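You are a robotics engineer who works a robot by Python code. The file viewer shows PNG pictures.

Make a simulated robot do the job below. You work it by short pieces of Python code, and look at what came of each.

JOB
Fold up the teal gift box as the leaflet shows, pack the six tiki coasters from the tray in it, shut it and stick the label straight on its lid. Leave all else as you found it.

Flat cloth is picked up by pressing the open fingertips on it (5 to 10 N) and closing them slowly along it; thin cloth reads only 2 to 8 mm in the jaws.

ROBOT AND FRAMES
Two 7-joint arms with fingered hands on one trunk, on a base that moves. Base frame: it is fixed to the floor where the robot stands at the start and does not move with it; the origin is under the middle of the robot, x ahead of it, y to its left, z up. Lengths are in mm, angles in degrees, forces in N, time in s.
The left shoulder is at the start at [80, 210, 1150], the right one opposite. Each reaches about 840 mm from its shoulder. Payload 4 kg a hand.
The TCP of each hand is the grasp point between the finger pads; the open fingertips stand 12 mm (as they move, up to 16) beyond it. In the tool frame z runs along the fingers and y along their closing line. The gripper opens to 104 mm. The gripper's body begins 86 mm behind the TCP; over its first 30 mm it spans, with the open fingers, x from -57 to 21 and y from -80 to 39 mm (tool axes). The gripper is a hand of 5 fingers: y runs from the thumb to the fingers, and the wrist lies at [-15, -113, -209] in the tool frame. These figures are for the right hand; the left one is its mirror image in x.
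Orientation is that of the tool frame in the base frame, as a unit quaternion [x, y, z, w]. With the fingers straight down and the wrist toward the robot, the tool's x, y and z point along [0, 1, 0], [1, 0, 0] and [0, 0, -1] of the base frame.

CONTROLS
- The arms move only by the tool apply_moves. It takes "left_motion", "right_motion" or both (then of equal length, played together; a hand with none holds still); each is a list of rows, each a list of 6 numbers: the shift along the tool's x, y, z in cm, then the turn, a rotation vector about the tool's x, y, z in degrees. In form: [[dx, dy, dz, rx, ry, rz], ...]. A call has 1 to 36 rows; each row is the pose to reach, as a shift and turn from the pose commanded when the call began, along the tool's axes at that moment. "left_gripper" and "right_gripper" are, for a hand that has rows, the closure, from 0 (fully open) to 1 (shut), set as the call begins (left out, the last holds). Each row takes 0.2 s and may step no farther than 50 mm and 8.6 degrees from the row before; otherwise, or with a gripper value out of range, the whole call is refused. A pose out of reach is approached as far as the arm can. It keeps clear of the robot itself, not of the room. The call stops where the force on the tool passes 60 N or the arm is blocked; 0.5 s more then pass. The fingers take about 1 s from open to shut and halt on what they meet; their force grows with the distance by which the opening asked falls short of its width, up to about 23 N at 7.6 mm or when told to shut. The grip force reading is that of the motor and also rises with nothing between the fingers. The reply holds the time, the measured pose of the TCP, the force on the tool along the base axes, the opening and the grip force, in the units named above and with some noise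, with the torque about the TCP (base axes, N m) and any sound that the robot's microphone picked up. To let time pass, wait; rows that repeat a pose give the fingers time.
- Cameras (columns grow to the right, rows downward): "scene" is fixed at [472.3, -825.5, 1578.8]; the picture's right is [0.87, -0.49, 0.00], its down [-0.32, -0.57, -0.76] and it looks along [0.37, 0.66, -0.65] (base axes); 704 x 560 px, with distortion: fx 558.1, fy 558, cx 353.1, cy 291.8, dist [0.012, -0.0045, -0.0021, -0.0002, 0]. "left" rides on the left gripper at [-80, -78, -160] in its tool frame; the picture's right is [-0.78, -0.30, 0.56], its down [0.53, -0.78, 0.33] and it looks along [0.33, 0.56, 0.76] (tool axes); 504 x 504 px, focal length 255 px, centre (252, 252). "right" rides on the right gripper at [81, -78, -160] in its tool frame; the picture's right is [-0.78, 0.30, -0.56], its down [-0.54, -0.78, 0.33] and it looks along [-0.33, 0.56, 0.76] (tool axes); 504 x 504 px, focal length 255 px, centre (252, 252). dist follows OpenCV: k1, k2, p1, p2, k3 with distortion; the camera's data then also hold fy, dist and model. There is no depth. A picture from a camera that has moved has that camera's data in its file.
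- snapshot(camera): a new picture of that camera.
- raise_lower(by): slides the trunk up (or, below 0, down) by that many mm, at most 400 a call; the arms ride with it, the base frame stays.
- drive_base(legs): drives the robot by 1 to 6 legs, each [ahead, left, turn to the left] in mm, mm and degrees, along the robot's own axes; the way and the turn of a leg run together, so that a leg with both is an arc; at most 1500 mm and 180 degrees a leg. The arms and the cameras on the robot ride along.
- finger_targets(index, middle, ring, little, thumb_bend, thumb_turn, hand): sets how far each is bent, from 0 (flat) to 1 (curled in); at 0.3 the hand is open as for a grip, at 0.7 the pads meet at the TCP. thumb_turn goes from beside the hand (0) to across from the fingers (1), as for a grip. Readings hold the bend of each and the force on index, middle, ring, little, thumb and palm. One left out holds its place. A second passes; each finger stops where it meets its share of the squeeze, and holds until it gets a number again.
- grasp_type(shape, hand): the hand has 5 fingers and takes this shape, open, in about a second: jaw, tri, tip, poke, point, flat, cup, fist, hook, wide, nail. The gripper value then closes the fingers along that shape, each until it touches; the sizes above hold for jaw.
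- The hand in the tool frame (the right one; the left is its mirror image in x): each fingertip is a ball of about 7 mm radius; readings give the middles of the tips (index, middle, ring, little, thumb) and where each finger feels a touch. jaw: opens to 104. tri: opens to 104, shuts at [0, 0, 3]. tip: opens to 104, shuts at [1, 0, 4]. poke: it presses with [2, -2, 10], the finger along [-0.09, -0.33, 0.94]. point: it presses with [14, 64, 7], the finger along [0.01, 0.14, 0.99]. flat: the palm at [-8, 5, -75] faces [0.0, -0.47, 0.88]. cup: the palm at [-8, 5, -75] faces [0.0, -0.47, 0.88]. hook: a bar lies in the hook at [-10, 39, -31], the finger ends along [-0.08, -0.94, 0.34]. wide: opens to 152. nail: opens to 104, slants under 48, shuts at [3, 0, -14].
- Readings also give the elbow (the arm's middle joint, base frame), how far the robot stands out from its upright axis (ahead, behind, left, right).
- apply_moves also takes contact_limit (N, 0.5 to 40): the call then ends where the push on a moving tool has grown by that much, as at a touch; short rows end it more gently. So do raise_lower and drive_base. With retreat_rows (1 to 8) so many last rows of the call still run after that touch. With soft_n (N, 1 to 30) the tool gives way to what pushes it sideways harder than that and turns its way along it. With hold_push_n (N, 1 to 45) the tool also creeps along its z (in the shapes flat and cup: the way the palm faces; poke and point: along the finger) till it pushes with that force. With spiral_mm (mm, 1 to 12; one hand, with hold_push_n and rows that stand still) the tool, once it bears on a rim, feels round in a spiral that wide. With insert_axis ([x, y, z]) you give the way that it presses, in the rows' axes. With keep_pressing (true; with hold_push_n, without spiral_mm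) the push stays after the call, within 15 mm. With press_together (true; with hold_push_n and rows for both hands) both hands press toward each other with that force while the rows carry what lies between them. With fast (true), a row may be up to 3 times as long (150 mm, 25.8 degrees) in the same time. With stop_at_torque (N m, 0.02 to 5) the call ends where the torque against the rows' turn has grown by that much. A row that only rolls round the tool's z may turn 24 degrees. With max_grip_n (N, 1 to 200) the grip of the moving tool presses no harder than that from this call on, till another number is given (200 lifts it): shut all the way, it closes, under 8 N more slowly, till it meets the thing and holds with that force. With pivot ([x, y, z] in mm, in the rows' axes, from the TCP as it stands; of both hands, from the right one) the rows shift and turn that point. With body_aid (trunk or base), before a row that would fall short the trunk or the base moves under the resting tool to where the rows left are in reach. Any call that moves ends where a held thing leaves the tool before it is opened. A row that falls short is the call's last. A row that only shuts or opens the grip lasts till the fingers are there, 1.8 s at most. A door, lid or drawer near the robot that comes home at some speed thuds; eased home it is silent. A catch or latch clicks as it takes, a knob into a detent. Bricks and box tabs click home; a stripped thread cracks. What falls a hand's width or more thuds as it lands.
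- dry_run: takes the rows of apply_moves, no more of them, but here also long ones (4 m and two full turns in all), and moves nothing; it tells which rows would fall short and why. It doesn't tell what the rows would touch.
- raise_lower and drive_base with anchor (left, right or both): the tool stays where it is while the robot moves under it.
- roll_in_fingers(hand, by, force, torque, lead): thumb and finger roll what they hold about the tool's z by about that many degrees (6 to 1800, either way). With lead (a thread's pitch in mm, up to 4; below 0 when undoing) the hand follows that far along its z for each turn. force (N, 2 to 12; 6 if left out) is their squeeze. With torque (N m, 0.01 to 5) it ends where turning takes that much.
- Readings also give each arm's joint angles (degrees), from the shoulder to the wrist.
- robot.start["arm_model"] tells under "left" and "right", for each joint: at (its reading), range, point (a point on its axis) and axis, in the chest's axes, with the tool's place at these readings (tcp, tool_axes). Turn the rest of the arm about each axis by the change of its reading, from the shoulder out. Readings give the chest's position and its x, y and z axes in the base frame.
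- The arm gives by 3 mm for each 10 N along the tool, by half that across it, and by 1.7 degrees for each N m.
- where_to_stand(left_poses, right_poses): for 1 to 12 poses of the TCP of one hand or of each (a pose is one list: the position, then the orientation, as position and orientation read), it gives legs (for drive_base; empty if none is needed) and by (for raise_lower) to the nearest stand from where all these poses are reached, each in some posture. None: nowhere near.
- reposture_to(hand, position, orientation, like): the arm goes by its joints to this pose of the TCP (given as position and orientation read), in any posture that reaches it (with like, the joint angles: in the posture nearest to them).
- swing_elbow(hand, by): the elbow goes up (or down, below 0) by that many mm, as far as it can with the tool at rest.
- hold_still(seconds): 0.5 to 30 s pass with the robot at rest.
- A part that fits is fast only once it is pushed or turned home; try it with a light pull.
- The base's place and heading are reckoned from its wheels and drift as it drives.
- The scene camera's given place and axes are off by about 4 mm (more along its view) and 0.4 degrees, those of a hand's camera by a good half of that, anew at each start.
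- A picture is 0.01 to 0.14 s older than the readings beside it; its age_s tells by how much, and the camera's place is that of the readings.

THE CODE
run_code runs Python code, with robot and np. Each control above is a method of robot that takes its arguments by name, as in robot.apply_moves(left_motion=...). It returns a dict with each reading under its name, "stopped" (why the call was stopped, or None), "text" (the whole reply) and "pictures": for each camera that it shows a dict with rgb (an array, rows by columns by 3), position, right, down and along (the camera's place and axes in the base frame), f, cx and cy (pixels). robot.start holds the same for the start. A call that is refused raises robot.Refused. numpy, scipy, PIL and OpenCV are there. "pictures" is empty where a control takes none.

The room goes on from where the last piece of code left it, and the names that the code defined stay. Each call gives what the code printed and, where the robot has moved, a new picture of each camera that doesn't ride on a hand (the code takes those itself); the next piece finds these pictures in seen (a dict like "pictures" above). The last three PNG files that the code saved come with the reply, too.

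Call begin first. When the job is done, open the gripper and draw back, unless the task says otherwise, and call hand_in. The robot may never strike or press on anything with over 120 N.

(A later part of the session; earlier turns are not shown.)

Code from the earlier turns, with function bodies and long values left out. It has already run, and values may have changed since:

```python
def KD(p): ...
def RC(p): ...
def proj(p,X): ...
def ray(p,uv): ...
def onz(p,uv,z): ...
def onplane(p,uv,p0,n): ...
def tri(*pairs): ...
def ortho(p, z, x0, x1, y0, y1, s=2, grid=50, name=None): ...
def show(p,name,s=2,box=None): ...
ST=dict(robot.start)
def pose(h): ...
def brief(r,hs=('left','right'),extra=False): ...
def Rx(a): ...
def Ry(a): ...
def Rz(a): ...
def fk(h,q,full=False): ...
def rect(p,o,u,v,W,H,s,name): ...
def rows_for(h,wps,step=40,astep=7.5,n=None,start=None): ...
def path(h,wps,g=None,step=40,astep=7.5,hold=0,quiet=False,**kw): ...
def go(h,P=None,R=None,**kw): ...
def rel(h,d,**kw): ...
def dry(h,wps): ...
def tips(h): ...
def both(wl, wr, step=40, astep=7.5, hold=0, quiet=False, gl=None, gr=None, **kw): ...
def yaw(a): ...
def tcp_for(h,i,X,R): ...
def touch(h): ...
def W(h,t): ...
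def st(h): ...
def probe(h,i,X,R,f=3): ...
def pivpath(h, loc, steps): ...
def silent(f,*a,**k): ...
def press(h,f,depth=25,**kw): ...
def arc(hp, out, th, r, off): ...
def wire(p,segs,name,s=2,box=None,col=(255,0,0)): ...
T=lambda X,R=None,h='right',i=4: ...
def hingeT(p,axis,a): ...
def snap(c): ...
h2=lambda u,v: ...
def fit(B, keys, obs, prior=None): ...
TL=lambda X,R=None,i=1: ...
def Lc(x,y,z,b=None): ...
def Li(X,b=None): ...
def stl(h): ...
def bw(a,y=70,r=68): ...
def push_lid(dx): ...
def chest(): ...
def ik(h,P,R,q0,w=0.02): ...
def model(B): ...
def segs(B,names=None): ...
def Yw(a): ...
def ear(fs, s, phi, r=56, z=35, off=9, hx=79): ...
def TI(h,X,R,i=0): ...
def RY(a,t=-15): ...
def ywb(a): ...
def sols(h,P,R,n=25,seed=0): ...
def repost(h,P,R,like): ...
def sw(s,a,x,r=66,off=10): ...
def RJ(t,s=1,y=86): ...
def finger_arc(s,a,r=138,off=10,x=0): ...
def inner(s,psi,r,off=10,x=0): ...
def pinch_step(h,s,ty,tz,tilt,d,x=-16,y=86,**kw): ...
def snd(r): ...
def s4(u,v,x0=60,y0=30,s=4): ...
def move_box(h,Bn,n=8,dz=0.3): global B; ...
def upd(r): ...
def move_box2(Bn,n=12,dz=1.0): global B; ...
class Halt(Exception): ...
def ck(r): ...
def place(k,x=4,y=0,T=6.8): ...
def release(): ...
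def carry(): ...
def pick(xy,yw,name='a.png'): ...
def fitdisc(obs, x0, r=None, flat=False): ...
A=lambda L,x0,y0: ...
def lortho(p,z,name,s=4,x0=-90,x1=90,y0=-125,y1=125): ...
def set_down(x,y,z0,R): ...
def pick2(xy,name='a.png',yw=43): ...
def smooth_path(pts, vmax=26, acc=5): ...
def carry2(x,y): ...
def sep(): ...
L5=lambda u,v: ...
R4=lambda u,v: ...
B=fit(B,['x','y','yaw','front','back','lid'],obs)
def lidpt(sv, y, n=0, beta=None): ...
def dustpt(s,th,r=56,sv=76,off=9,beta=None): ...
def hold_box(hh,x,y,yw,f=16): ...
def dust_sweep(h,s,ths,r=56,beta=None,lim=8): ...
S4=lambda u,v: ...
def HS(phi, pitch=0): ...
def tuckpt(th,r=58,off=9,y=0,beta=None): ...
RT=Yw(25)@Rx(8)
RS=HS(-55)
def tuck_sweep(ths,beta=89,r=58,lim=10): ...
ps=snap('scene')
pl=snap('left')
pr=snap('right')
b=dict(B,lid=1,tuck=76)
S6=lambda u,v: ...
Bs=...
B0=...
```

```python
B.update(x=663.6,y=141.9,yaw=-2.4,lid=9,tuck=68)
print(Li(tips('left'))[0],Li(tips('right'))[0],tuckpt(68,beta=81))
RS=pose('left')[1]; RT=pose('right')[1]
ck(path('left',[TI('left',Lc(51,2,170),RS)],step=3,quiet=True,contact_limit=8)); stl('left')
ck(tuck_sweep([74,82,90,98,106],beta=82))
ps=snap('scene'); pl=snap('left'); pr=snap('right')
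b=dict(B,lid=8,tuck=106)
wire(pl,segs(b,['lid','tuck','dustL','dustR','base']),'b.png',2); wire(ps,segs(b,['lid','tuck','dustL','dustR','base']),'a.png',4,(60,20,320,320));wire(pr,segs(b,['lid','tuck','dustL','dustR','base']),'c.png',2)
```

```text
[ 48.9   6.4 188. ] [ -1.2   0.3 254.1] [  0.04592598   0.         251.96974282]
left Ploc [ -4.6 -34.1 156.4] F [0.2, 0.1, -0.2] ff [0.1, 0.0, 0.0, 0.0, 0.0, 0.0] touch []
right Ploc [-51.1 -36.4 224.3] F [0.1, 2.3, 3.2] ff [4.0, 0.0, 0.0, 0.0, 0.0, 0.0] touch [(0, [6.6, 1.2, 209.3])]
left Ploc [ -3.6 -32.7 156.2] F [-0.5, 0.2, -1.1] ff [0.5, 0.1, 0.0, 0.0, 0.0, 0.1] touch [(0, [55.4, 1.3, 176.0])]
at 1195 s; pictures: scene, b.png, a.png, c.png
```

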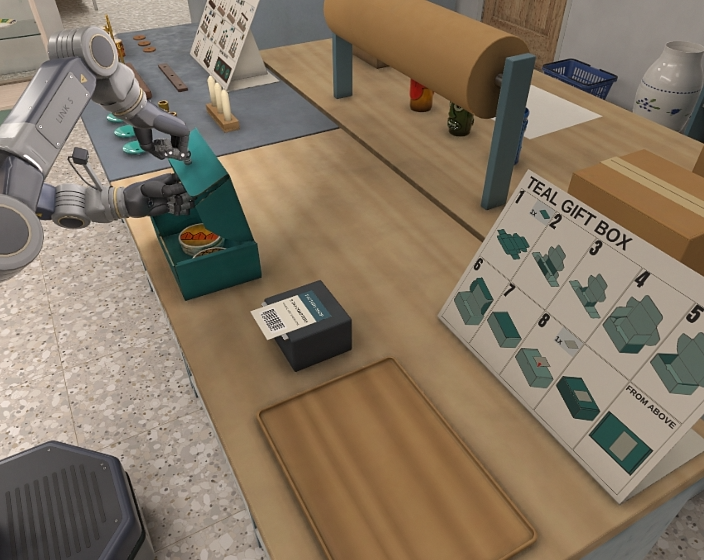

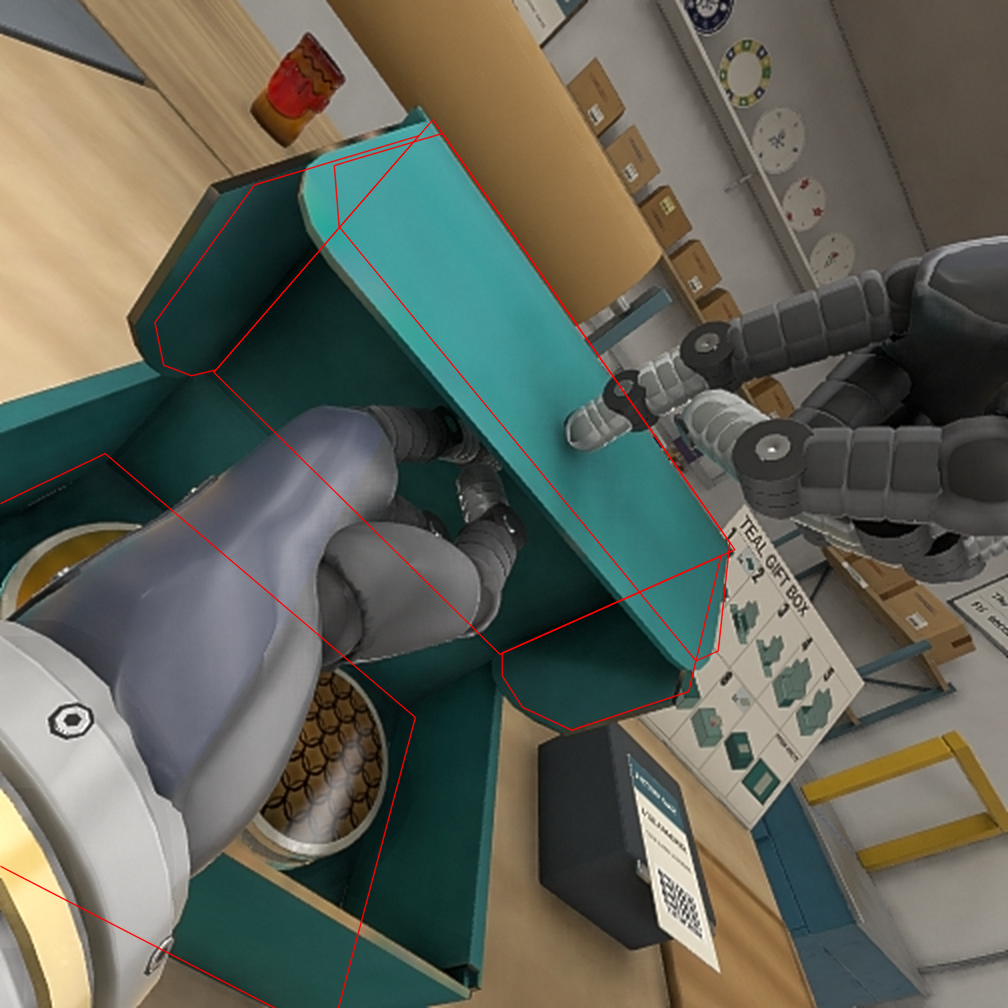

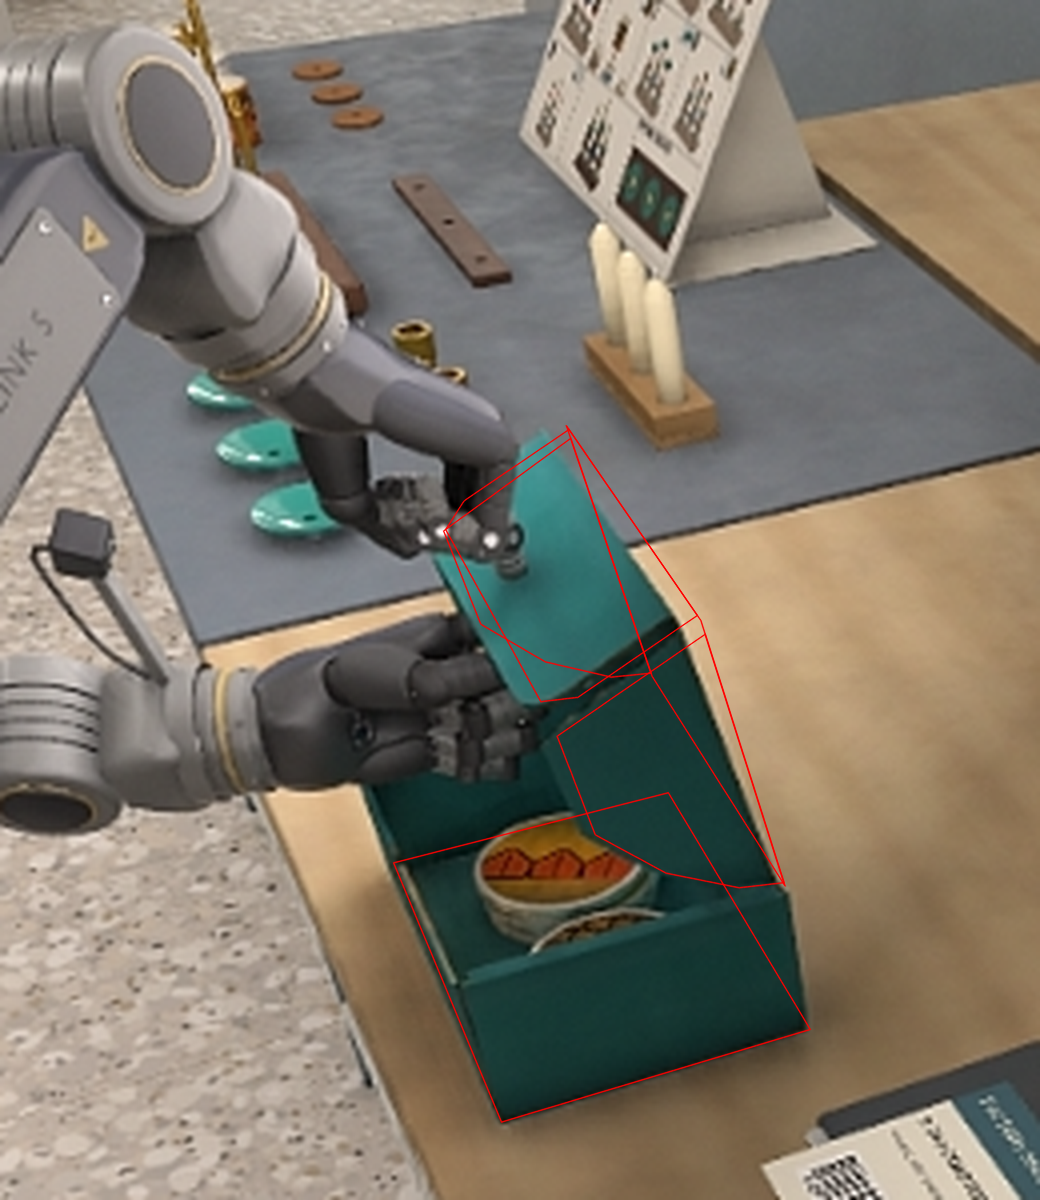

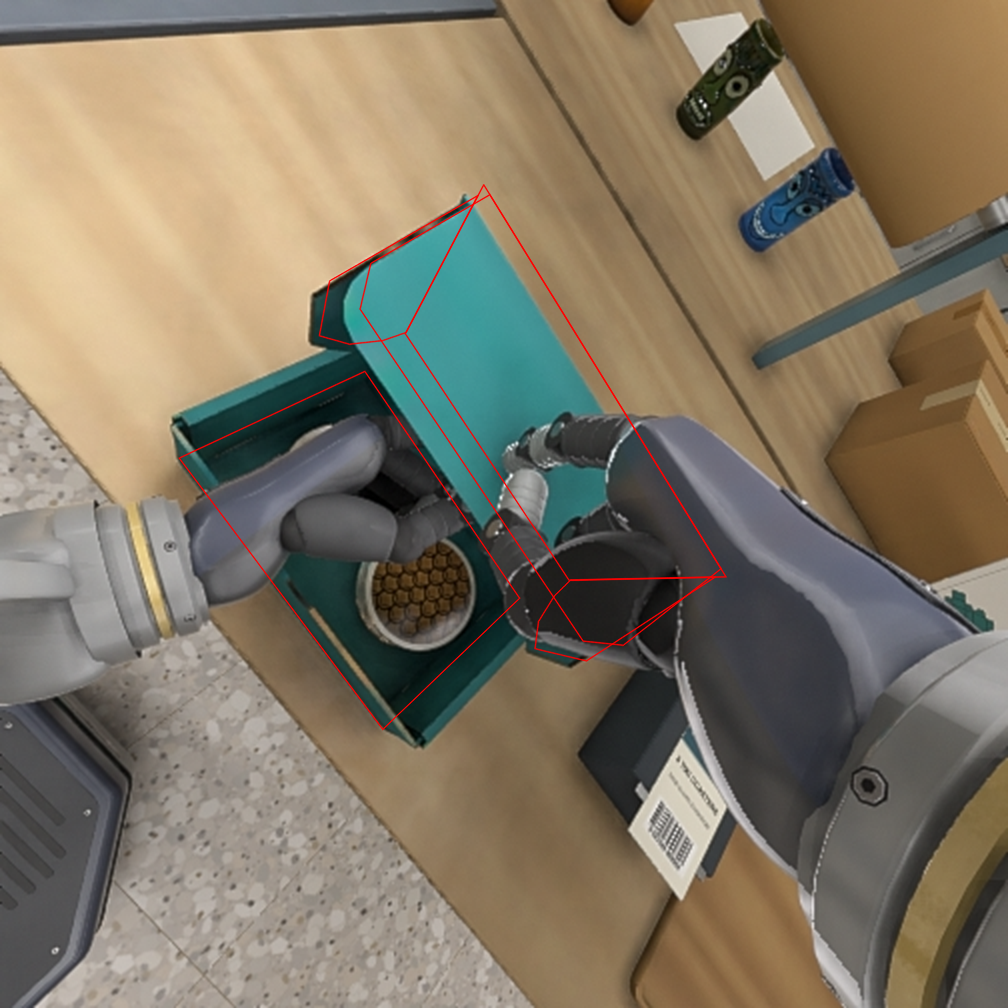

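```python
import inspect
stl('left'); stl('right')
p=snap('scene'); show(p,'a.png',2)
```

```text
left Ploc [ -3.6 -32.7 156.2] F [-0.5, 0.2, -1.1] ff [0.5, 0.1, 0.0, 0.0, 0.0, 0.1] touch [(0, [55.4, 1.3, 176.0])]
right Ploc [-51.1 -36.4 224.3] F [0.1, 2.3, 3.2] ff [4.0, 0.0, 0.0, 0.0, 0.0, 0.0] touch [(0, [6.6, 1.2, 209.3])]
at 1195 s; pictures: a.png
```

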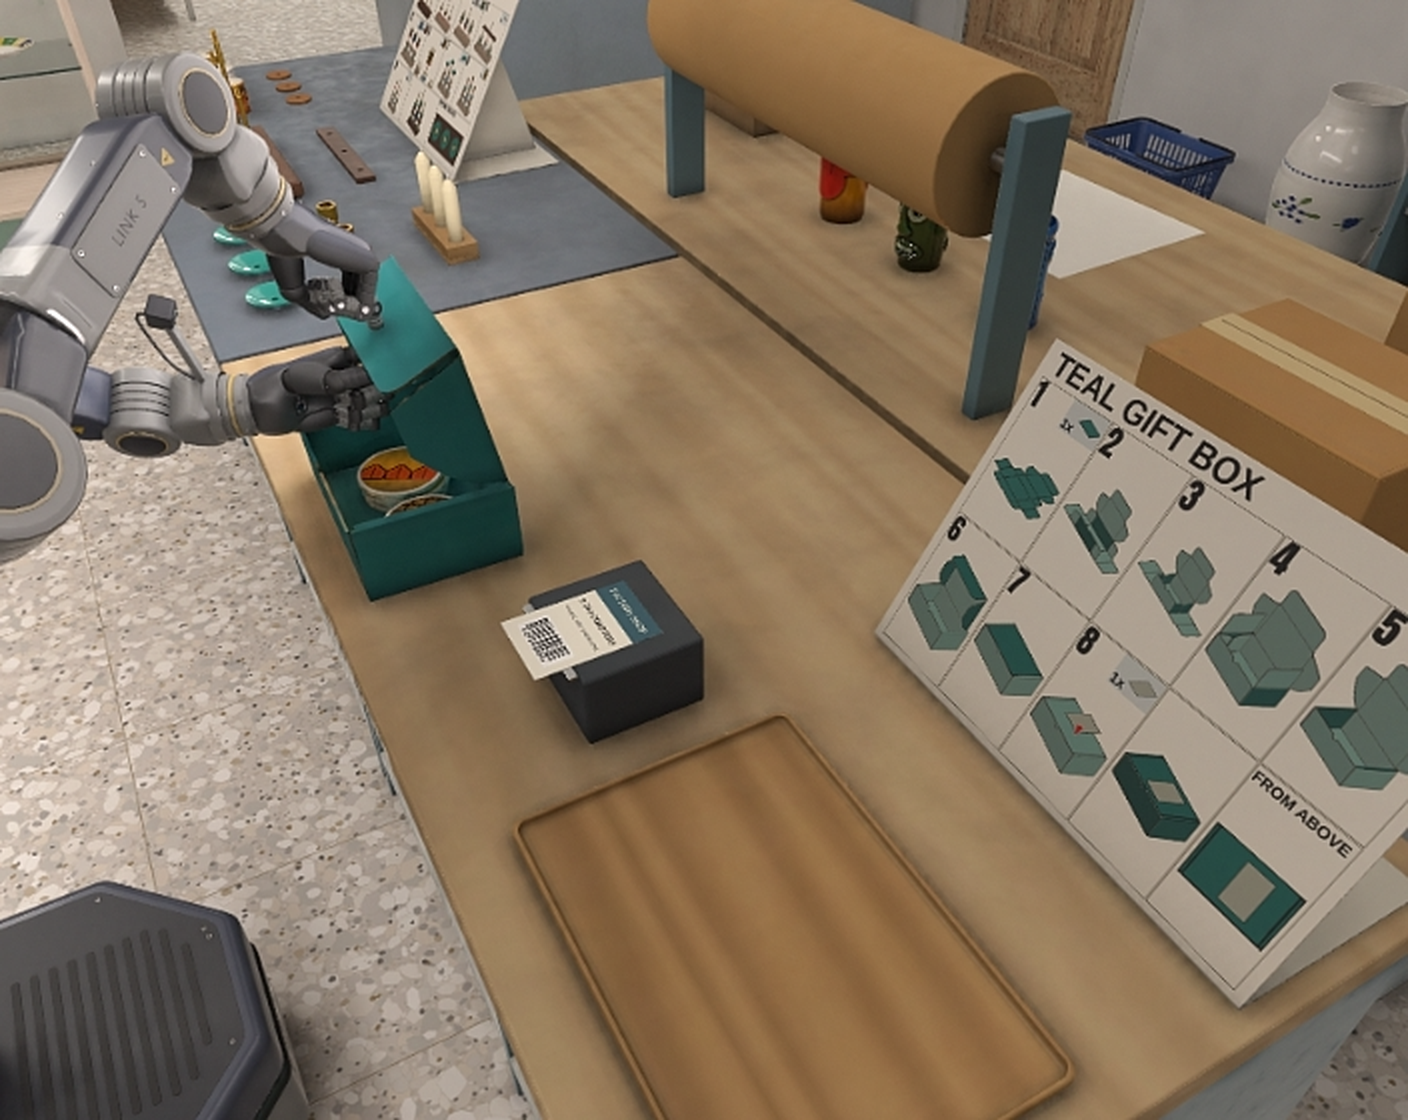

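```python
ck(rel('right',[0,0,30],step=5,quiet=True)); stl('right'); stl('left')
ck(rel('right',[0,0,45],step=10,quiet=True)); stl('right'); stl('left')
p=snap('scene'); wire(p,segs(B),'a.png',3,(100,80,340,320)) if True else None
pl=snap('left'); show(pl,'b.png',2)
pr=snap('right'); show(pr,'c.png',2)
```

```text
right Ploc [-49.7 -37.2 252.1] F [0.2, -0.5, 0.4] ff [1.0, 0.0, 0.0, 0.0, 0.0, 0.0] touch [(0, [0.6, 1.7, 236.4])]
left Ploc [ -3.4 -35.1 156.5] F [-0.7, 0.4, -0.1] ff [0.0, 0.0, 0.0, 0.1, 0.1, 0.1] touch []
right Ploc [-49.9 -39.2 296.5] F [0.7, 0.0, 0.6] ff [0.1, 0.1, 0.1, 0.0, 0.0, 0.0] touch []
left Ploc [ -3.3 -34.9 156.5] F [-0.6, 0.8, -0.3] ff [0.0, 0.0, 0.0, 0.0, 0.0, 0.1] touch []
at 1198 s; pictures: scene, a.png, b.png, c.png
```

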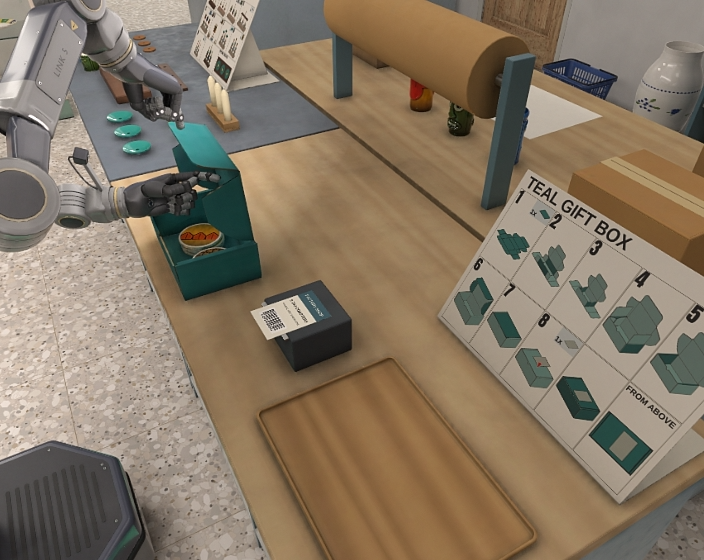

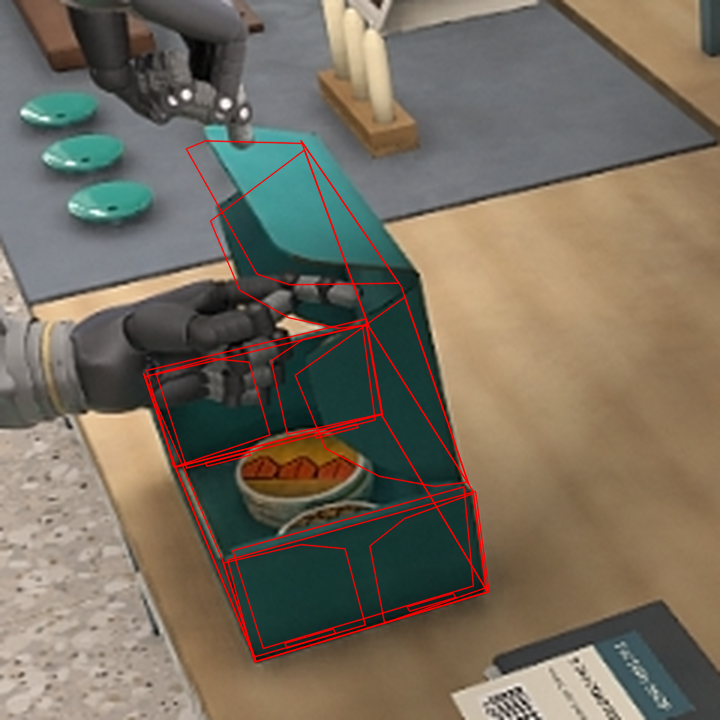

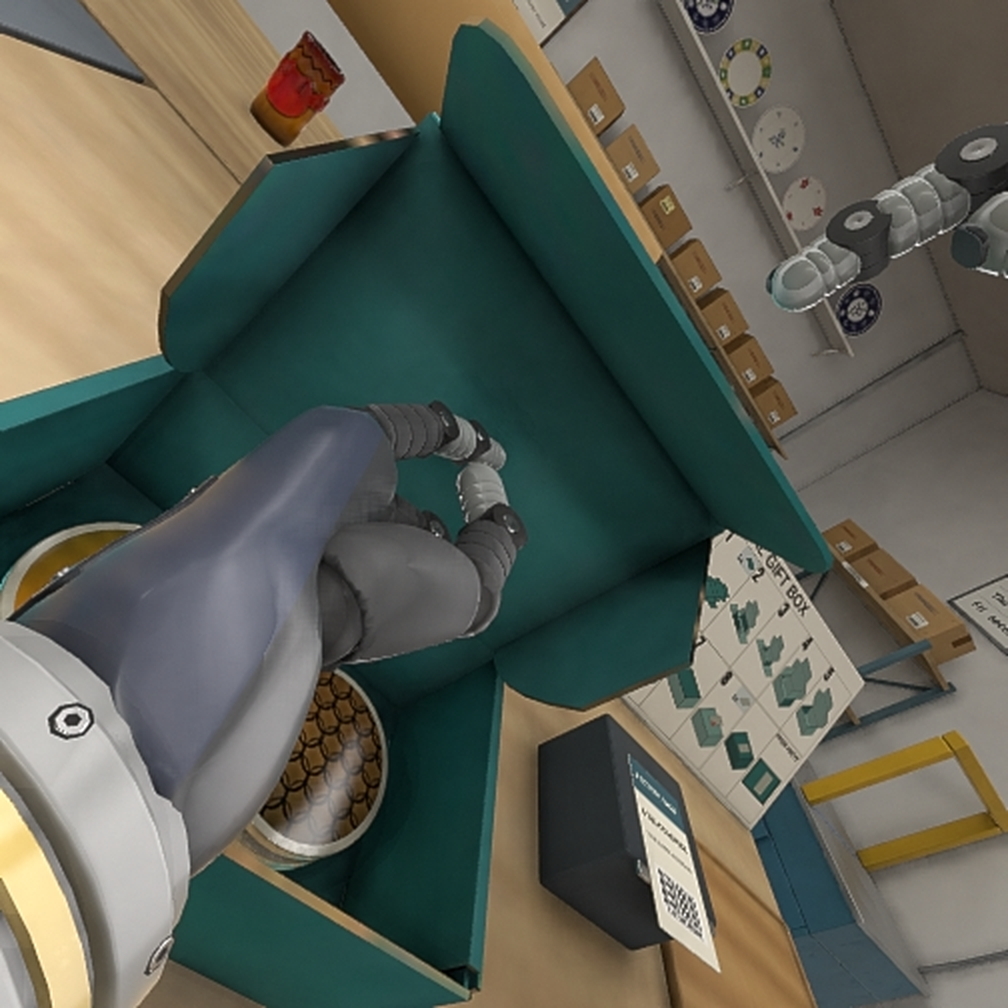

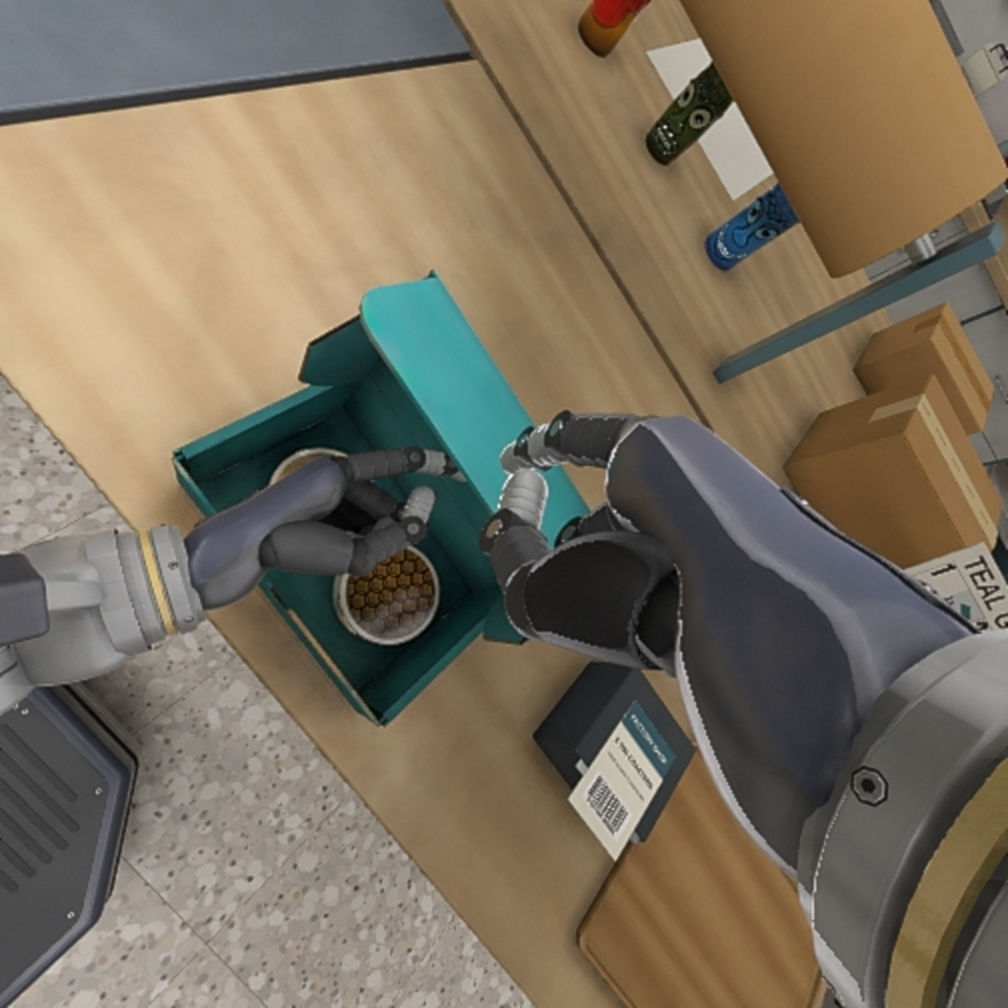

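```python
P,R=pose('left')
tg=Lc(*(Li(P)+np.array([-150,0,-5])))
dry('left',[(tg,R)])
print(ST['left_joints'] if 'left_joints' in ST else [k for k in ST])
```

```text
every row is in reach
left fingertips at the last pose, as now bent (base frame): [[562.0, 146.0, 1027.0], [473.0, 158.0, 1005.0], [468.0, 161.0, 989.0], [466.0, 165.0, 977.0], [520.0, 152.0, 1031.0]]
['stopped', 'text', 'time_s', 'left_position', 'left_orientation', 'left_ft_force', 'left_ft_torque', 'left_gripper_width', 'left_grasp_force', 'left_shape', 'left_bend', 'left_finger forces', 'left_fingertips', 'left_joint angles', 'left_elbow', 'right_position', 'right_orientation', 'right_ft_force', 'right_ft_torque', 'right_gripper_width', 'right_grasp_force', 'right_shape', 'right_bend', 'right_finger forces', 'right_fingertips', 'right_joint angles', 'right_elbow', 'trunk travel left (down, up)', 'robot x, y, heading', 'stands out', 'chest position', 'chest axes', 'pictures', 'arm_model', 'left_mean force', 'right_mean force', "right joints allow a turn about the tool's z of", "left joints allow a turn about the tool's z of", 'left_touch', 'stopped in row 5 (left hand)', 'left_still pressing with', 'right_touch', 'stopped in row 8 (right hand)', 'stopped in row 6 (right hand)', 'stopped in row 5 (right hand)', 'stopped in row 3 (right hand)', 'stopped in row 6 (left hand)', 'right hand out of reach, approached as far as the arm can', 'stopped in row 7 (left hand)', 'right_still pressing with', 'stopped in row 8 (left hand)', 'heard', 'stopped in row 3 (left hand)', 'stopped in row 4 (left hand)', 'stopped in row 10 (right hand)', 'stopped in row 11 (right hand)', 'stopped in row 9 (right hand)', 'stopped in row 31 (right hand)', 'stopped in row 4 (right hand)', 'stopped in row 7 (right hand)', 'stopped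 in row 13 (right hand)', 'stopped in row 10 (left hand)', 'left hand out of reach, approached as far as the arm can']
at 1198 s; pictures: scene
```

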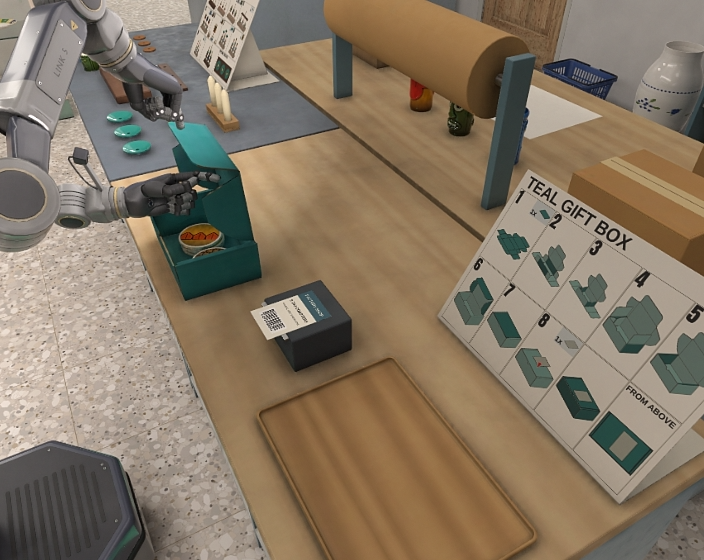

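```python
ck(go('left',tg,R,step=20)); print(ST['left_joint angles'],ST['left_elbow'],ST['right_joint angles'],ST['right_elbow'])
p=snap('scene'); pl=snap('left'); pr=snap('right')
B['lid']=4
wire(p,segs(B),'a.png',4,(120,100,300,310)); wire(pl,segs(B),'b.png',2); wire(pr,segs(B),'c.png',2)
```

```text
t=1201.1 stop=None
 left p=[510.0, 113.3, 1014.3] F=[0.3, 0.3, -0.3] w=96.0 ff=[0.0, 0.0, 0.0, 0.1, 0.1, 0.0]
  # left joints allow a turn about the tool's z of: [70.0, 0.0]
[70.4, -42.1, -37.1, 78.5, 97.0, -55.1, -55.7] [78.9, 151.4, 1186.7] [13.9, 56.0, -51.9, 89.0, 35.2, -95.3, 25.7] [400.3, -146.2, 1220.4]
at 1201 s; pictures: scene, a.png, b.png, c.png
```

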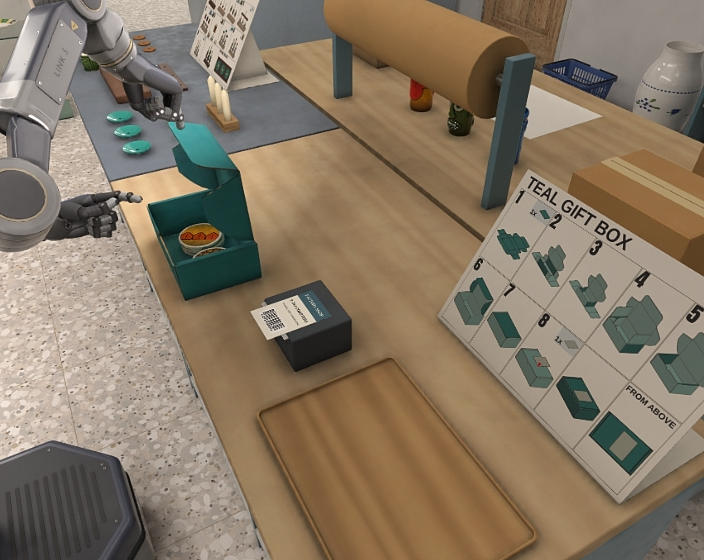

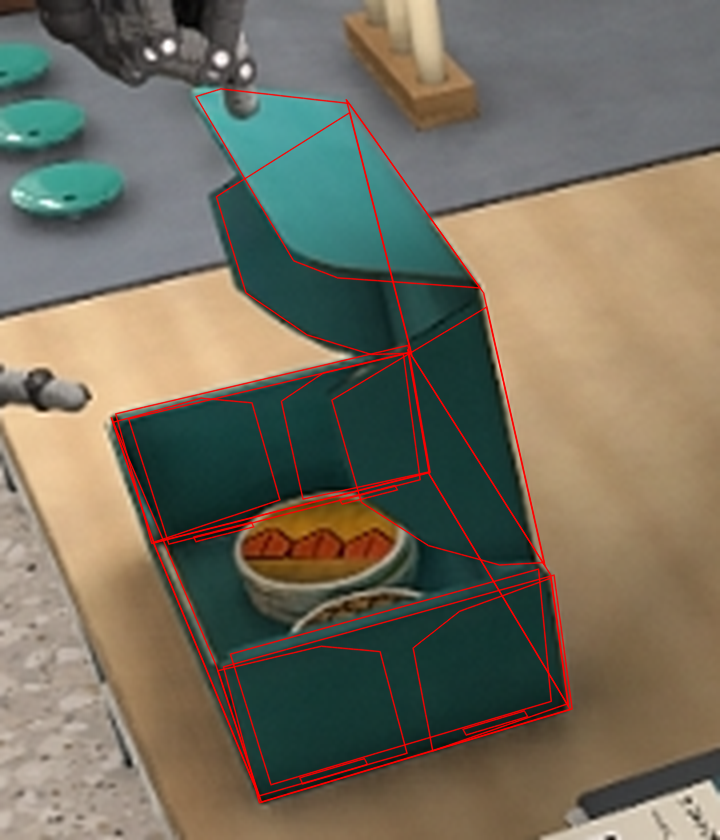

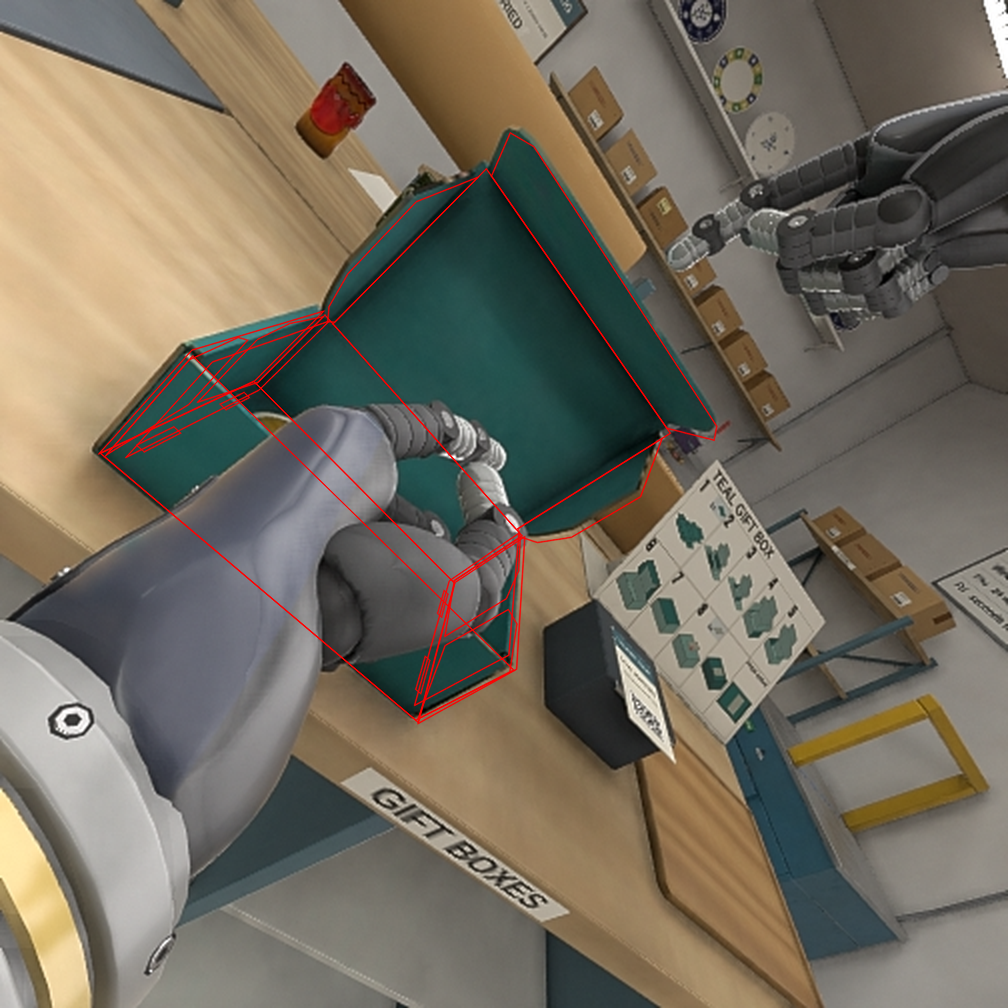

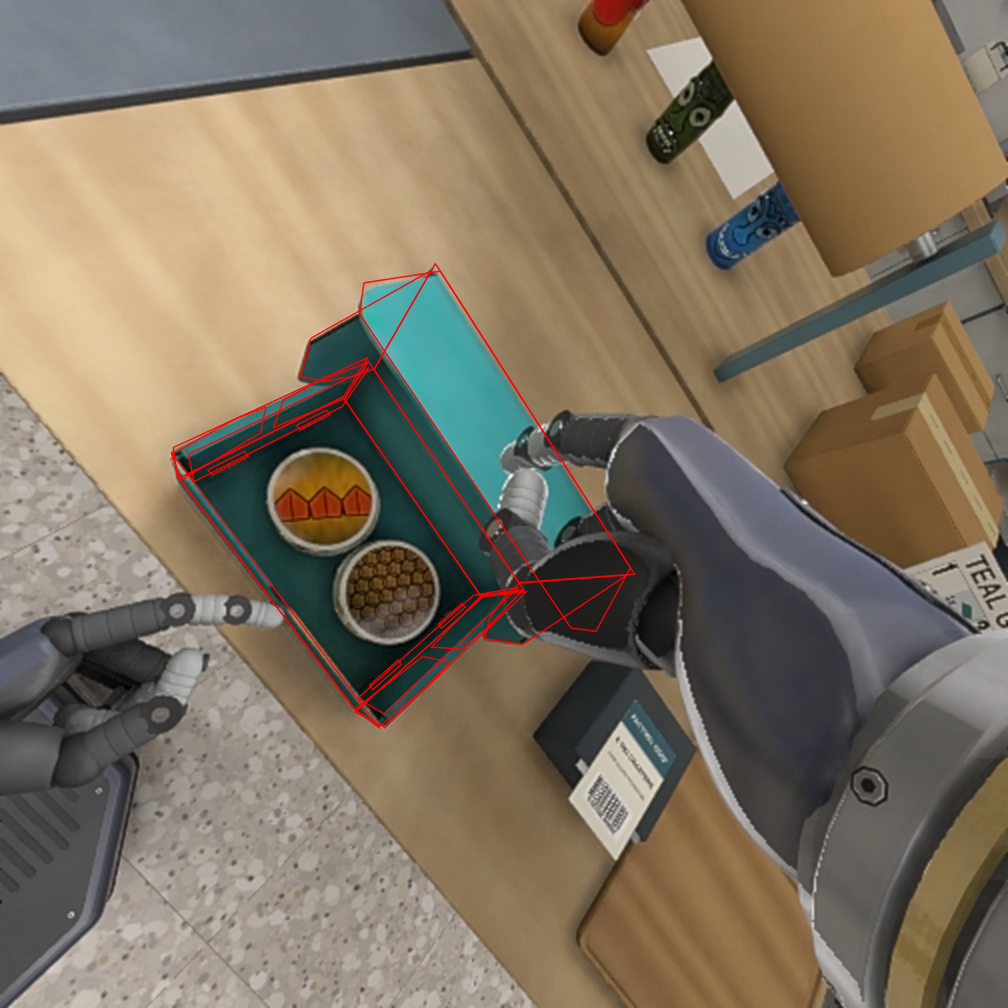

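```python
r=upd(robot.swing_elbow(hand='left',by=-150)); brief(r); print(ST['left_joint angles'],ST['left_elbow'])
print([j['range'] for j in robot.start['arm_model']['right']['joints']] if 'joints' in robot.start['arm_model']['right'] else robot.start['arm_model']['right'].keys())
RL=Yw(60)@Rx(0)
print(Li(tips('right')))
dry('right',[TI('right',Lc(85,0,280),RL),TI('right',Lc(*lidpt(135,0,14,86)),RL)]+[TI('right',Lc(*lidpt(135,0,9,b)),RL) for b in (70,50,30,15,0)])
print(np.round(Li(model(B)['dustL']),0))
```

```text
t=1201.5 stop=None
 left p=[509.5, 113.0, 1014.4] F=[0.1, -0.1, 0.2] w=96.0 ff=[0.1, 0.0, 0.0, 0.0, 0.1, 0.0]
 right p=[611.8, 105.7, 1158.1] F=[-0.2, 1.0, -1.1] w=0.0 ff=[0.0, 0.0, 0.0, 0.0, 0.0, 0.0]
  # left hand out of reach, approached as far as the arm can: row 1
[70.3, -42.1, -37.1, 78.4, 97.0, -55.1, -55.7] [78.9, 151.4, 1186.7]
dict_keys(['at', 'range', 'point', 'axis', 'slides', 'tcp', 'tool_axes'])
[[  1.    0.3 284.8]
 [-44.8 -45.5 353.8]
 [-39.9 -60.2 359.8]
 [-34.9 -72.  362.7]
 [-25.7  -9.2 316.7]]
every row is in reach
right fingertips at the last pose, as now bent (base frame): [[607.0, 144.0, 957.0], [589.0, 72.0, 1015.0], [600.0, 62.0, 1020.0], [611.0, 55.0, 1024.0], [587.0, 118.0, 984.0]]
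[[ 78. 109.  84.]
 [ 56. 109.  88.]
 [ 25. 110. 108.]
 [ -1. 110. 140.]
 [ -5. 110. 194.]
 [ 68. 109. 225.]]
at 1202 s; pictures: scene
```

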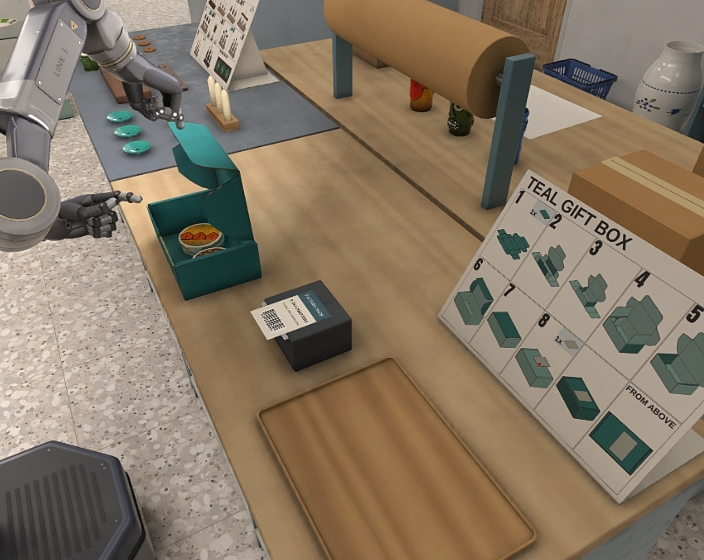

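```python
q0=ST['left_joint angles']
X=Lc(-72,0,118)
for nm,R in [('HS-55',HS(-55)),('HS-65',HS(-65)),('HS-75',HS(-75)),('HS-65p20',HS(-65,20)),('HS-75p25',HS(-75,25)),('palm-20,-40',Yw(-20)@Rx(-40)),('palm-35,-35',Yw(-35)@Rx(-35)),('palm-35,-25',Yw(-35)@Rx(-25))]:
    for XX in (X,Lc(-120,0,118)):
        P=tcp_for('left',0,XX,R)
        print(nm,ik('left',P,R,q0),ik('left',P,R,[30,30,0,90,0,0,0],0.2))
```

```text
HS-55 (array([ 82.9, -35.3, -45.4,  62.2,  99.6, -56.2, -62.7]), 0.0, array([ 127.,  163., 1164.])) (array([ -2.8,  -7.4, -26.1,  62.6,  14.2,  35.2,  75.1]), 1.6, array([ 106.,  357., 1106.]))
HS-55 (array([ 73.1, -38.5, -34.4,  67. , 100.9, -60.3, -63.5]), 0.0, array([  95.,  157., 1176.])) (array([ -6.7, -14.9, -23. ,  67.3,  13.8,  38. ,  73.2]), 1.5, array([  69.,  364., 1116.]))
HS-65 (array([ 79.6, -26.6, -50.3,  62.9,  96.8, -57.6, -51.5]), 0.0, array([ 122.,  205., 1138.])) (array([ -9.6,  -7.4, -10.6,  62.8, -17.8,  35.6, 103.2]), 3.1, array([ 106.,  358., 1106.]))
HS-65 (array([ 68.6, -31. , -35.9,  68.2,  96.2, -62.5, -52.8]), 0.0, array([  91.,  192., 1152.])) (array([-21.2, -14.9,  -4.6,  68.3,  -7.9,  36.7,  95.1]), 2.6, array([  73.,  381., 1116.]))
HS-75 (array([ 78.7, -16.1, -58.7,  60.9,  98.3, -59.9, -43.3]), 0.0, array([ 128.,  257., 1116.])) (array([ 36.8,  -7.3, -37. ,  62.5, 119.3, -48.3, -46.3]), 4.4, array([ 112.,  323., 1105.]))
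HS-75 (array([ 66.6, -23. , -38.5,  67. ,  92.6, -66.8, -44.2]), 0.0, array([  99.,  229., 1131.])) (array([ 52.7, -19.6, -34.5,  67.9, 101.3, -60.6, -44.1]), 2.6, array([  84.,  259., 1124.]))
HS-65p20 (array([ 78.5, -37.9, -46.4,  84.7,  60. , -51.1, -14.5]), 0.0, array([ 111.,  157., 1172.])) (array([ 15. , -14.7, -26.1,  85.4,  79. , -18.9,   7.9]), 3.3, array([  70.,  329., 1115.]))
HS-65p20 (array([ 68.9, -42. , -35.1,  90. ,  64.5, -53.9, -18.9]), 0.0, array([  76.,  150., 1189.])) (array([ 23.2, -25.8, -26.5,  90.5,  82.8, -25.5,  -4.6]), 3.0, array([  24.,  295., 1139.]))
HS-75p25 (array([ 79.9, -28.1, -53.1,  84.7,  55.3, -60.2,   2.1]), 0.0, array([ 121.,  198., 1142.])) (array([ 16.4, -10.5, -20.4,  84.9,  73.4, -37.3,  17. ]), 1.3, array([  90.,  331., 1110.]))
HS-75p25 (array([ 70.2, -33.9, -38.7,  90.8,  56.9, -64.4,  -3.2]), 0.0, array([  90.,  180., 1161.])) (array([ 18.9, -20.2, -18.5,  91. ,  74.2, -40.5,  10.8]), 1.4, array([  46.,  311., 1126.]))
palm-20,-40 (array([  67.3,  -30.1,  -46.9,   82.5,   81.1,  -36.3, -118. ]), 0.0, array([  87.,  201., 1148.])) (array([-16.4, -12.5,  -4.2,  82.4, -12.5,   7.2,  11. ]), 3.0, array([  82.,  370., 1113.]))
palm-20,-40 (array([  61.6,  -37.6,  -34.7,   87.7,   82.4,  -43. , -123.5]), 0.0, array([  60.,  178., 1173.])) (array([-12.3, -20.9,  -8.4,  87.7,  -9.4,  10.1,   5.9]), 1.4, array([  40.,  374., 1128.]))
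palm-35,-35 (array([ 60.1, -13.6, -50.1,  83.2,  69.1, -43.8, -93.6]), 0.0, array([ 108.,  281., 1112.])) (array([ 12.8,  -7.6, -15.3,  84. ,  74.3, -33.9, -86.1]), 4.2, array([ 104.,  337., 1106.]))
palm-35,-35 (array([  55.8,  -24.1,  -36.3,   89.7,   67.3,  -51.6, -100.8]), 0.0, array([  76.,  238., 1134.])) (array([ 12.6, -16.7, -12.4,  90.4,  76.3, -35.8, -91.3]), 4.2, array([  59.,  326., 1119.]))
palm-35,-25 (array([ 60.1, -11.7, -55.7,  90.4,  46.5, -45.1, -69. ]), 0.0, array([ 113.,  291., 1110.])) (array([  8. ,  -5.7, -13.8,  90.6,  47.3, -38.1, -58.1]), 2.5, array([ 113.,  343., 1105.]))
palm-35,-25 (array([ 55.6, -23.8, -41.4,  97.4,  46.7, -51.3, -80.7]), 0.0, array([  76.,  241., 1133.])) (array([ -0.3, -14.9,  -6. ,  97.6,  48.8, -36.3, -60.2]), 2.8, array([  66.,  348., 1116.]))
at 1202 s; pictures: none, as the robot has not moved
```

```python
RP=Yw(-35)@Rx(-35)
dry('left',[TI('left',Lc(-125,60,160),RP)])
ck(path('left',[TI('left',Lc(-125,60,160),RP)],step=20,contact_limit=8)); print(ST['left_joint angles'],ST['left_elbow'])
ck(path('right',[TI('right',Lc(90,-10,285),RL)],step=20,quiet=True)); stl('right')
ck(path('right',[TI('right',Lc(*lidpt(134,-10,18,86)),RL)],step=10,contact_limit=4,quiet=True)); stl('right'); print(Li(tips('right')).round())
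p=snap('scene'); pl=snap('left'); pr=snap('right')
wire(p,segs(B),'a.png',4,(120,100,300,310)); show(pl,'b.png',2); show(pr,'c.png',2)
```

```text
every row is in reach
left fingertips at the last pose, as now bent (base frame): [[541.0, 207.0, 1023.0], [484.0, 279.0, 1030.0], [489.0, 295.0, 1033.0], [494.0, 306.0, 1037.0], [506.0, 229.0, 1027.0]]
t=1207.6 stop=None
 left p=[508.7, 248.7, 987.8] F=[0.8, 0.3, -0.6] w=96.0 ff=[0.0, 0.0, 0.0, 0.1, 0.1, 0.0]
  # left joints allow a turn about the tool's z of: [280.0, -10.0]
[54.8, -21.6, -27.3, 99.2, 64.9, -63.3, -92.8] [82.4, 245.6, 1128.4]
right Ploc [ 71.4 -73.1 289.6] F [0.1, -0.1, 0.1] ff [0.0, 0.1, 0.1, 0.0, 0.0, 0.0] touch []
t=1213.2 stop=stopped in row 8 (right hand): the force on the tool changed by as much as was asked; the commanded pose now lies on the row's line, as far along as the tool got
 right p=[727.8, 66.6, 1080.4] F=[-0.6, -0.3, 1.2] w=0.0 ff=[0.0, 0.0, 0.0, 0.0, 0.5, 0.1]
  # right_touch: [-, -, -, -, [19.1, 7.2, -18.9]]
  # right joints allow a turn about the tool's z of: [140.0, -40.0]
  # stopped in row 8 (right hand): the force on the tool changed by as much as was asked; the commanded pose now lies on the row's line, as far along as the tool got
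Traceback (most recent call last):
  File "code161", line 5, in <module>
    ck(path('right',[TI('right',Lc(*lidpt(134,-10,18,86)),RL)],step=10,contact_limit=4,quiet=True)); stl('right'); print(Li(tips('right')).round())
    ~~^^^^^^^^^^^^^^^^^^^^^^^^^^^^^^^^^^^^^^^^^^^^^^^^^^^^^^^^^^^^^^^^^^^^^^^^^^^^^^^^^^^^^^^^^^^^^
  File "code102", line 3, in ck
    if r['stopped']: raise Halt(r['stopped'])
                     ^^^^^^^^^^^^^^^^^^^^^^^^
Halt: stopped in row 8 (right hand): the force on the tool changed by as much as was asked; the commanded pose now lies on the row's line, as far along as the tool got
at 1213 s; pictures: scene
```

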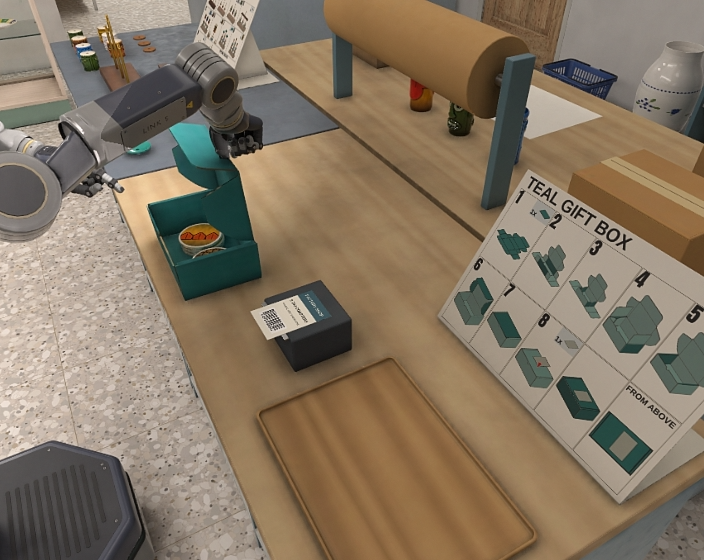

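```python
RL=Yw(80)
ck(path('right',[TI('right',Lc(*lidpt(141,-10,20,86)),RL)],step=10,quiet=True)); stl('right'); print(Li(tips('right')).round(),ST['right_joint angles'])
def lid_to(bs,sv=138,y=-10,n=9,lim=6,step=4,R=None):
    r_=path('right',[TI('right',Lc(*lidpt(sv,y,n,b)),RL if R is None else R) for b in bs],step=step,contact_limit=lim,quiet=True,hold=2); stl('right'); print('  tip',Li(tips('right'))[0].round(1)); return r_
for b in (86,80,74):
    ck(lid_to([b]))
p=snap('scene'); pl=snap('left'); pr=snap('right')
B['lid']=16
wire(p,segs(B),'a.png',4,(120,100,300,310)); wire(pl,segs(B),'b.png',2); show(pr,'c.png',2)
```

```text
right Ploc [ 89.  -75.9 225.8] F [0.3, -0.6, -0.3] ff [0.0, 0.0, 0.0, 0.0, 0.0, 0.0] touch []
[[ 86. -11. 225.]
 [ 97. -84. 284.]
 [111. -89. 290.]
 [124. -92. 293.]
 [ 77. -42. 253.]] [5.2, 71.6, -40.1, 22.0, 72.5, -76.4, -73.1]
right Ploc [ 81.6 -73.5 218.9] F [0.0, 0.6, -0.6] ff [0.0, 0.0, 0.1, 0.0, 0.0, 0.0] touch []
  tip [ 78.4  -8.6 218.5]
right Ploc [ 67.3 -75.1 220. ] F [0.5, 0.5, -0.5] ff [0.8, 0.0, 0.1, 0.0, 0.0, 0.1] touch [(0, [58.8, -11.5, 220.3])]
  tip [ 65.6 -11.  220. ]
right Ploc [ 49.6 -74.6 216.5] F [0.1, -0.7, 1.2] ff [1.5, 0.0, 0.0, 0.1, 0.0, 0.0] touch [(0, [42.3, -10.7, 216.1])]
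  tip [ 48.  -10.2 216.5]
at 1220 s; pictures: scene, a.png, b.png, c.png
```

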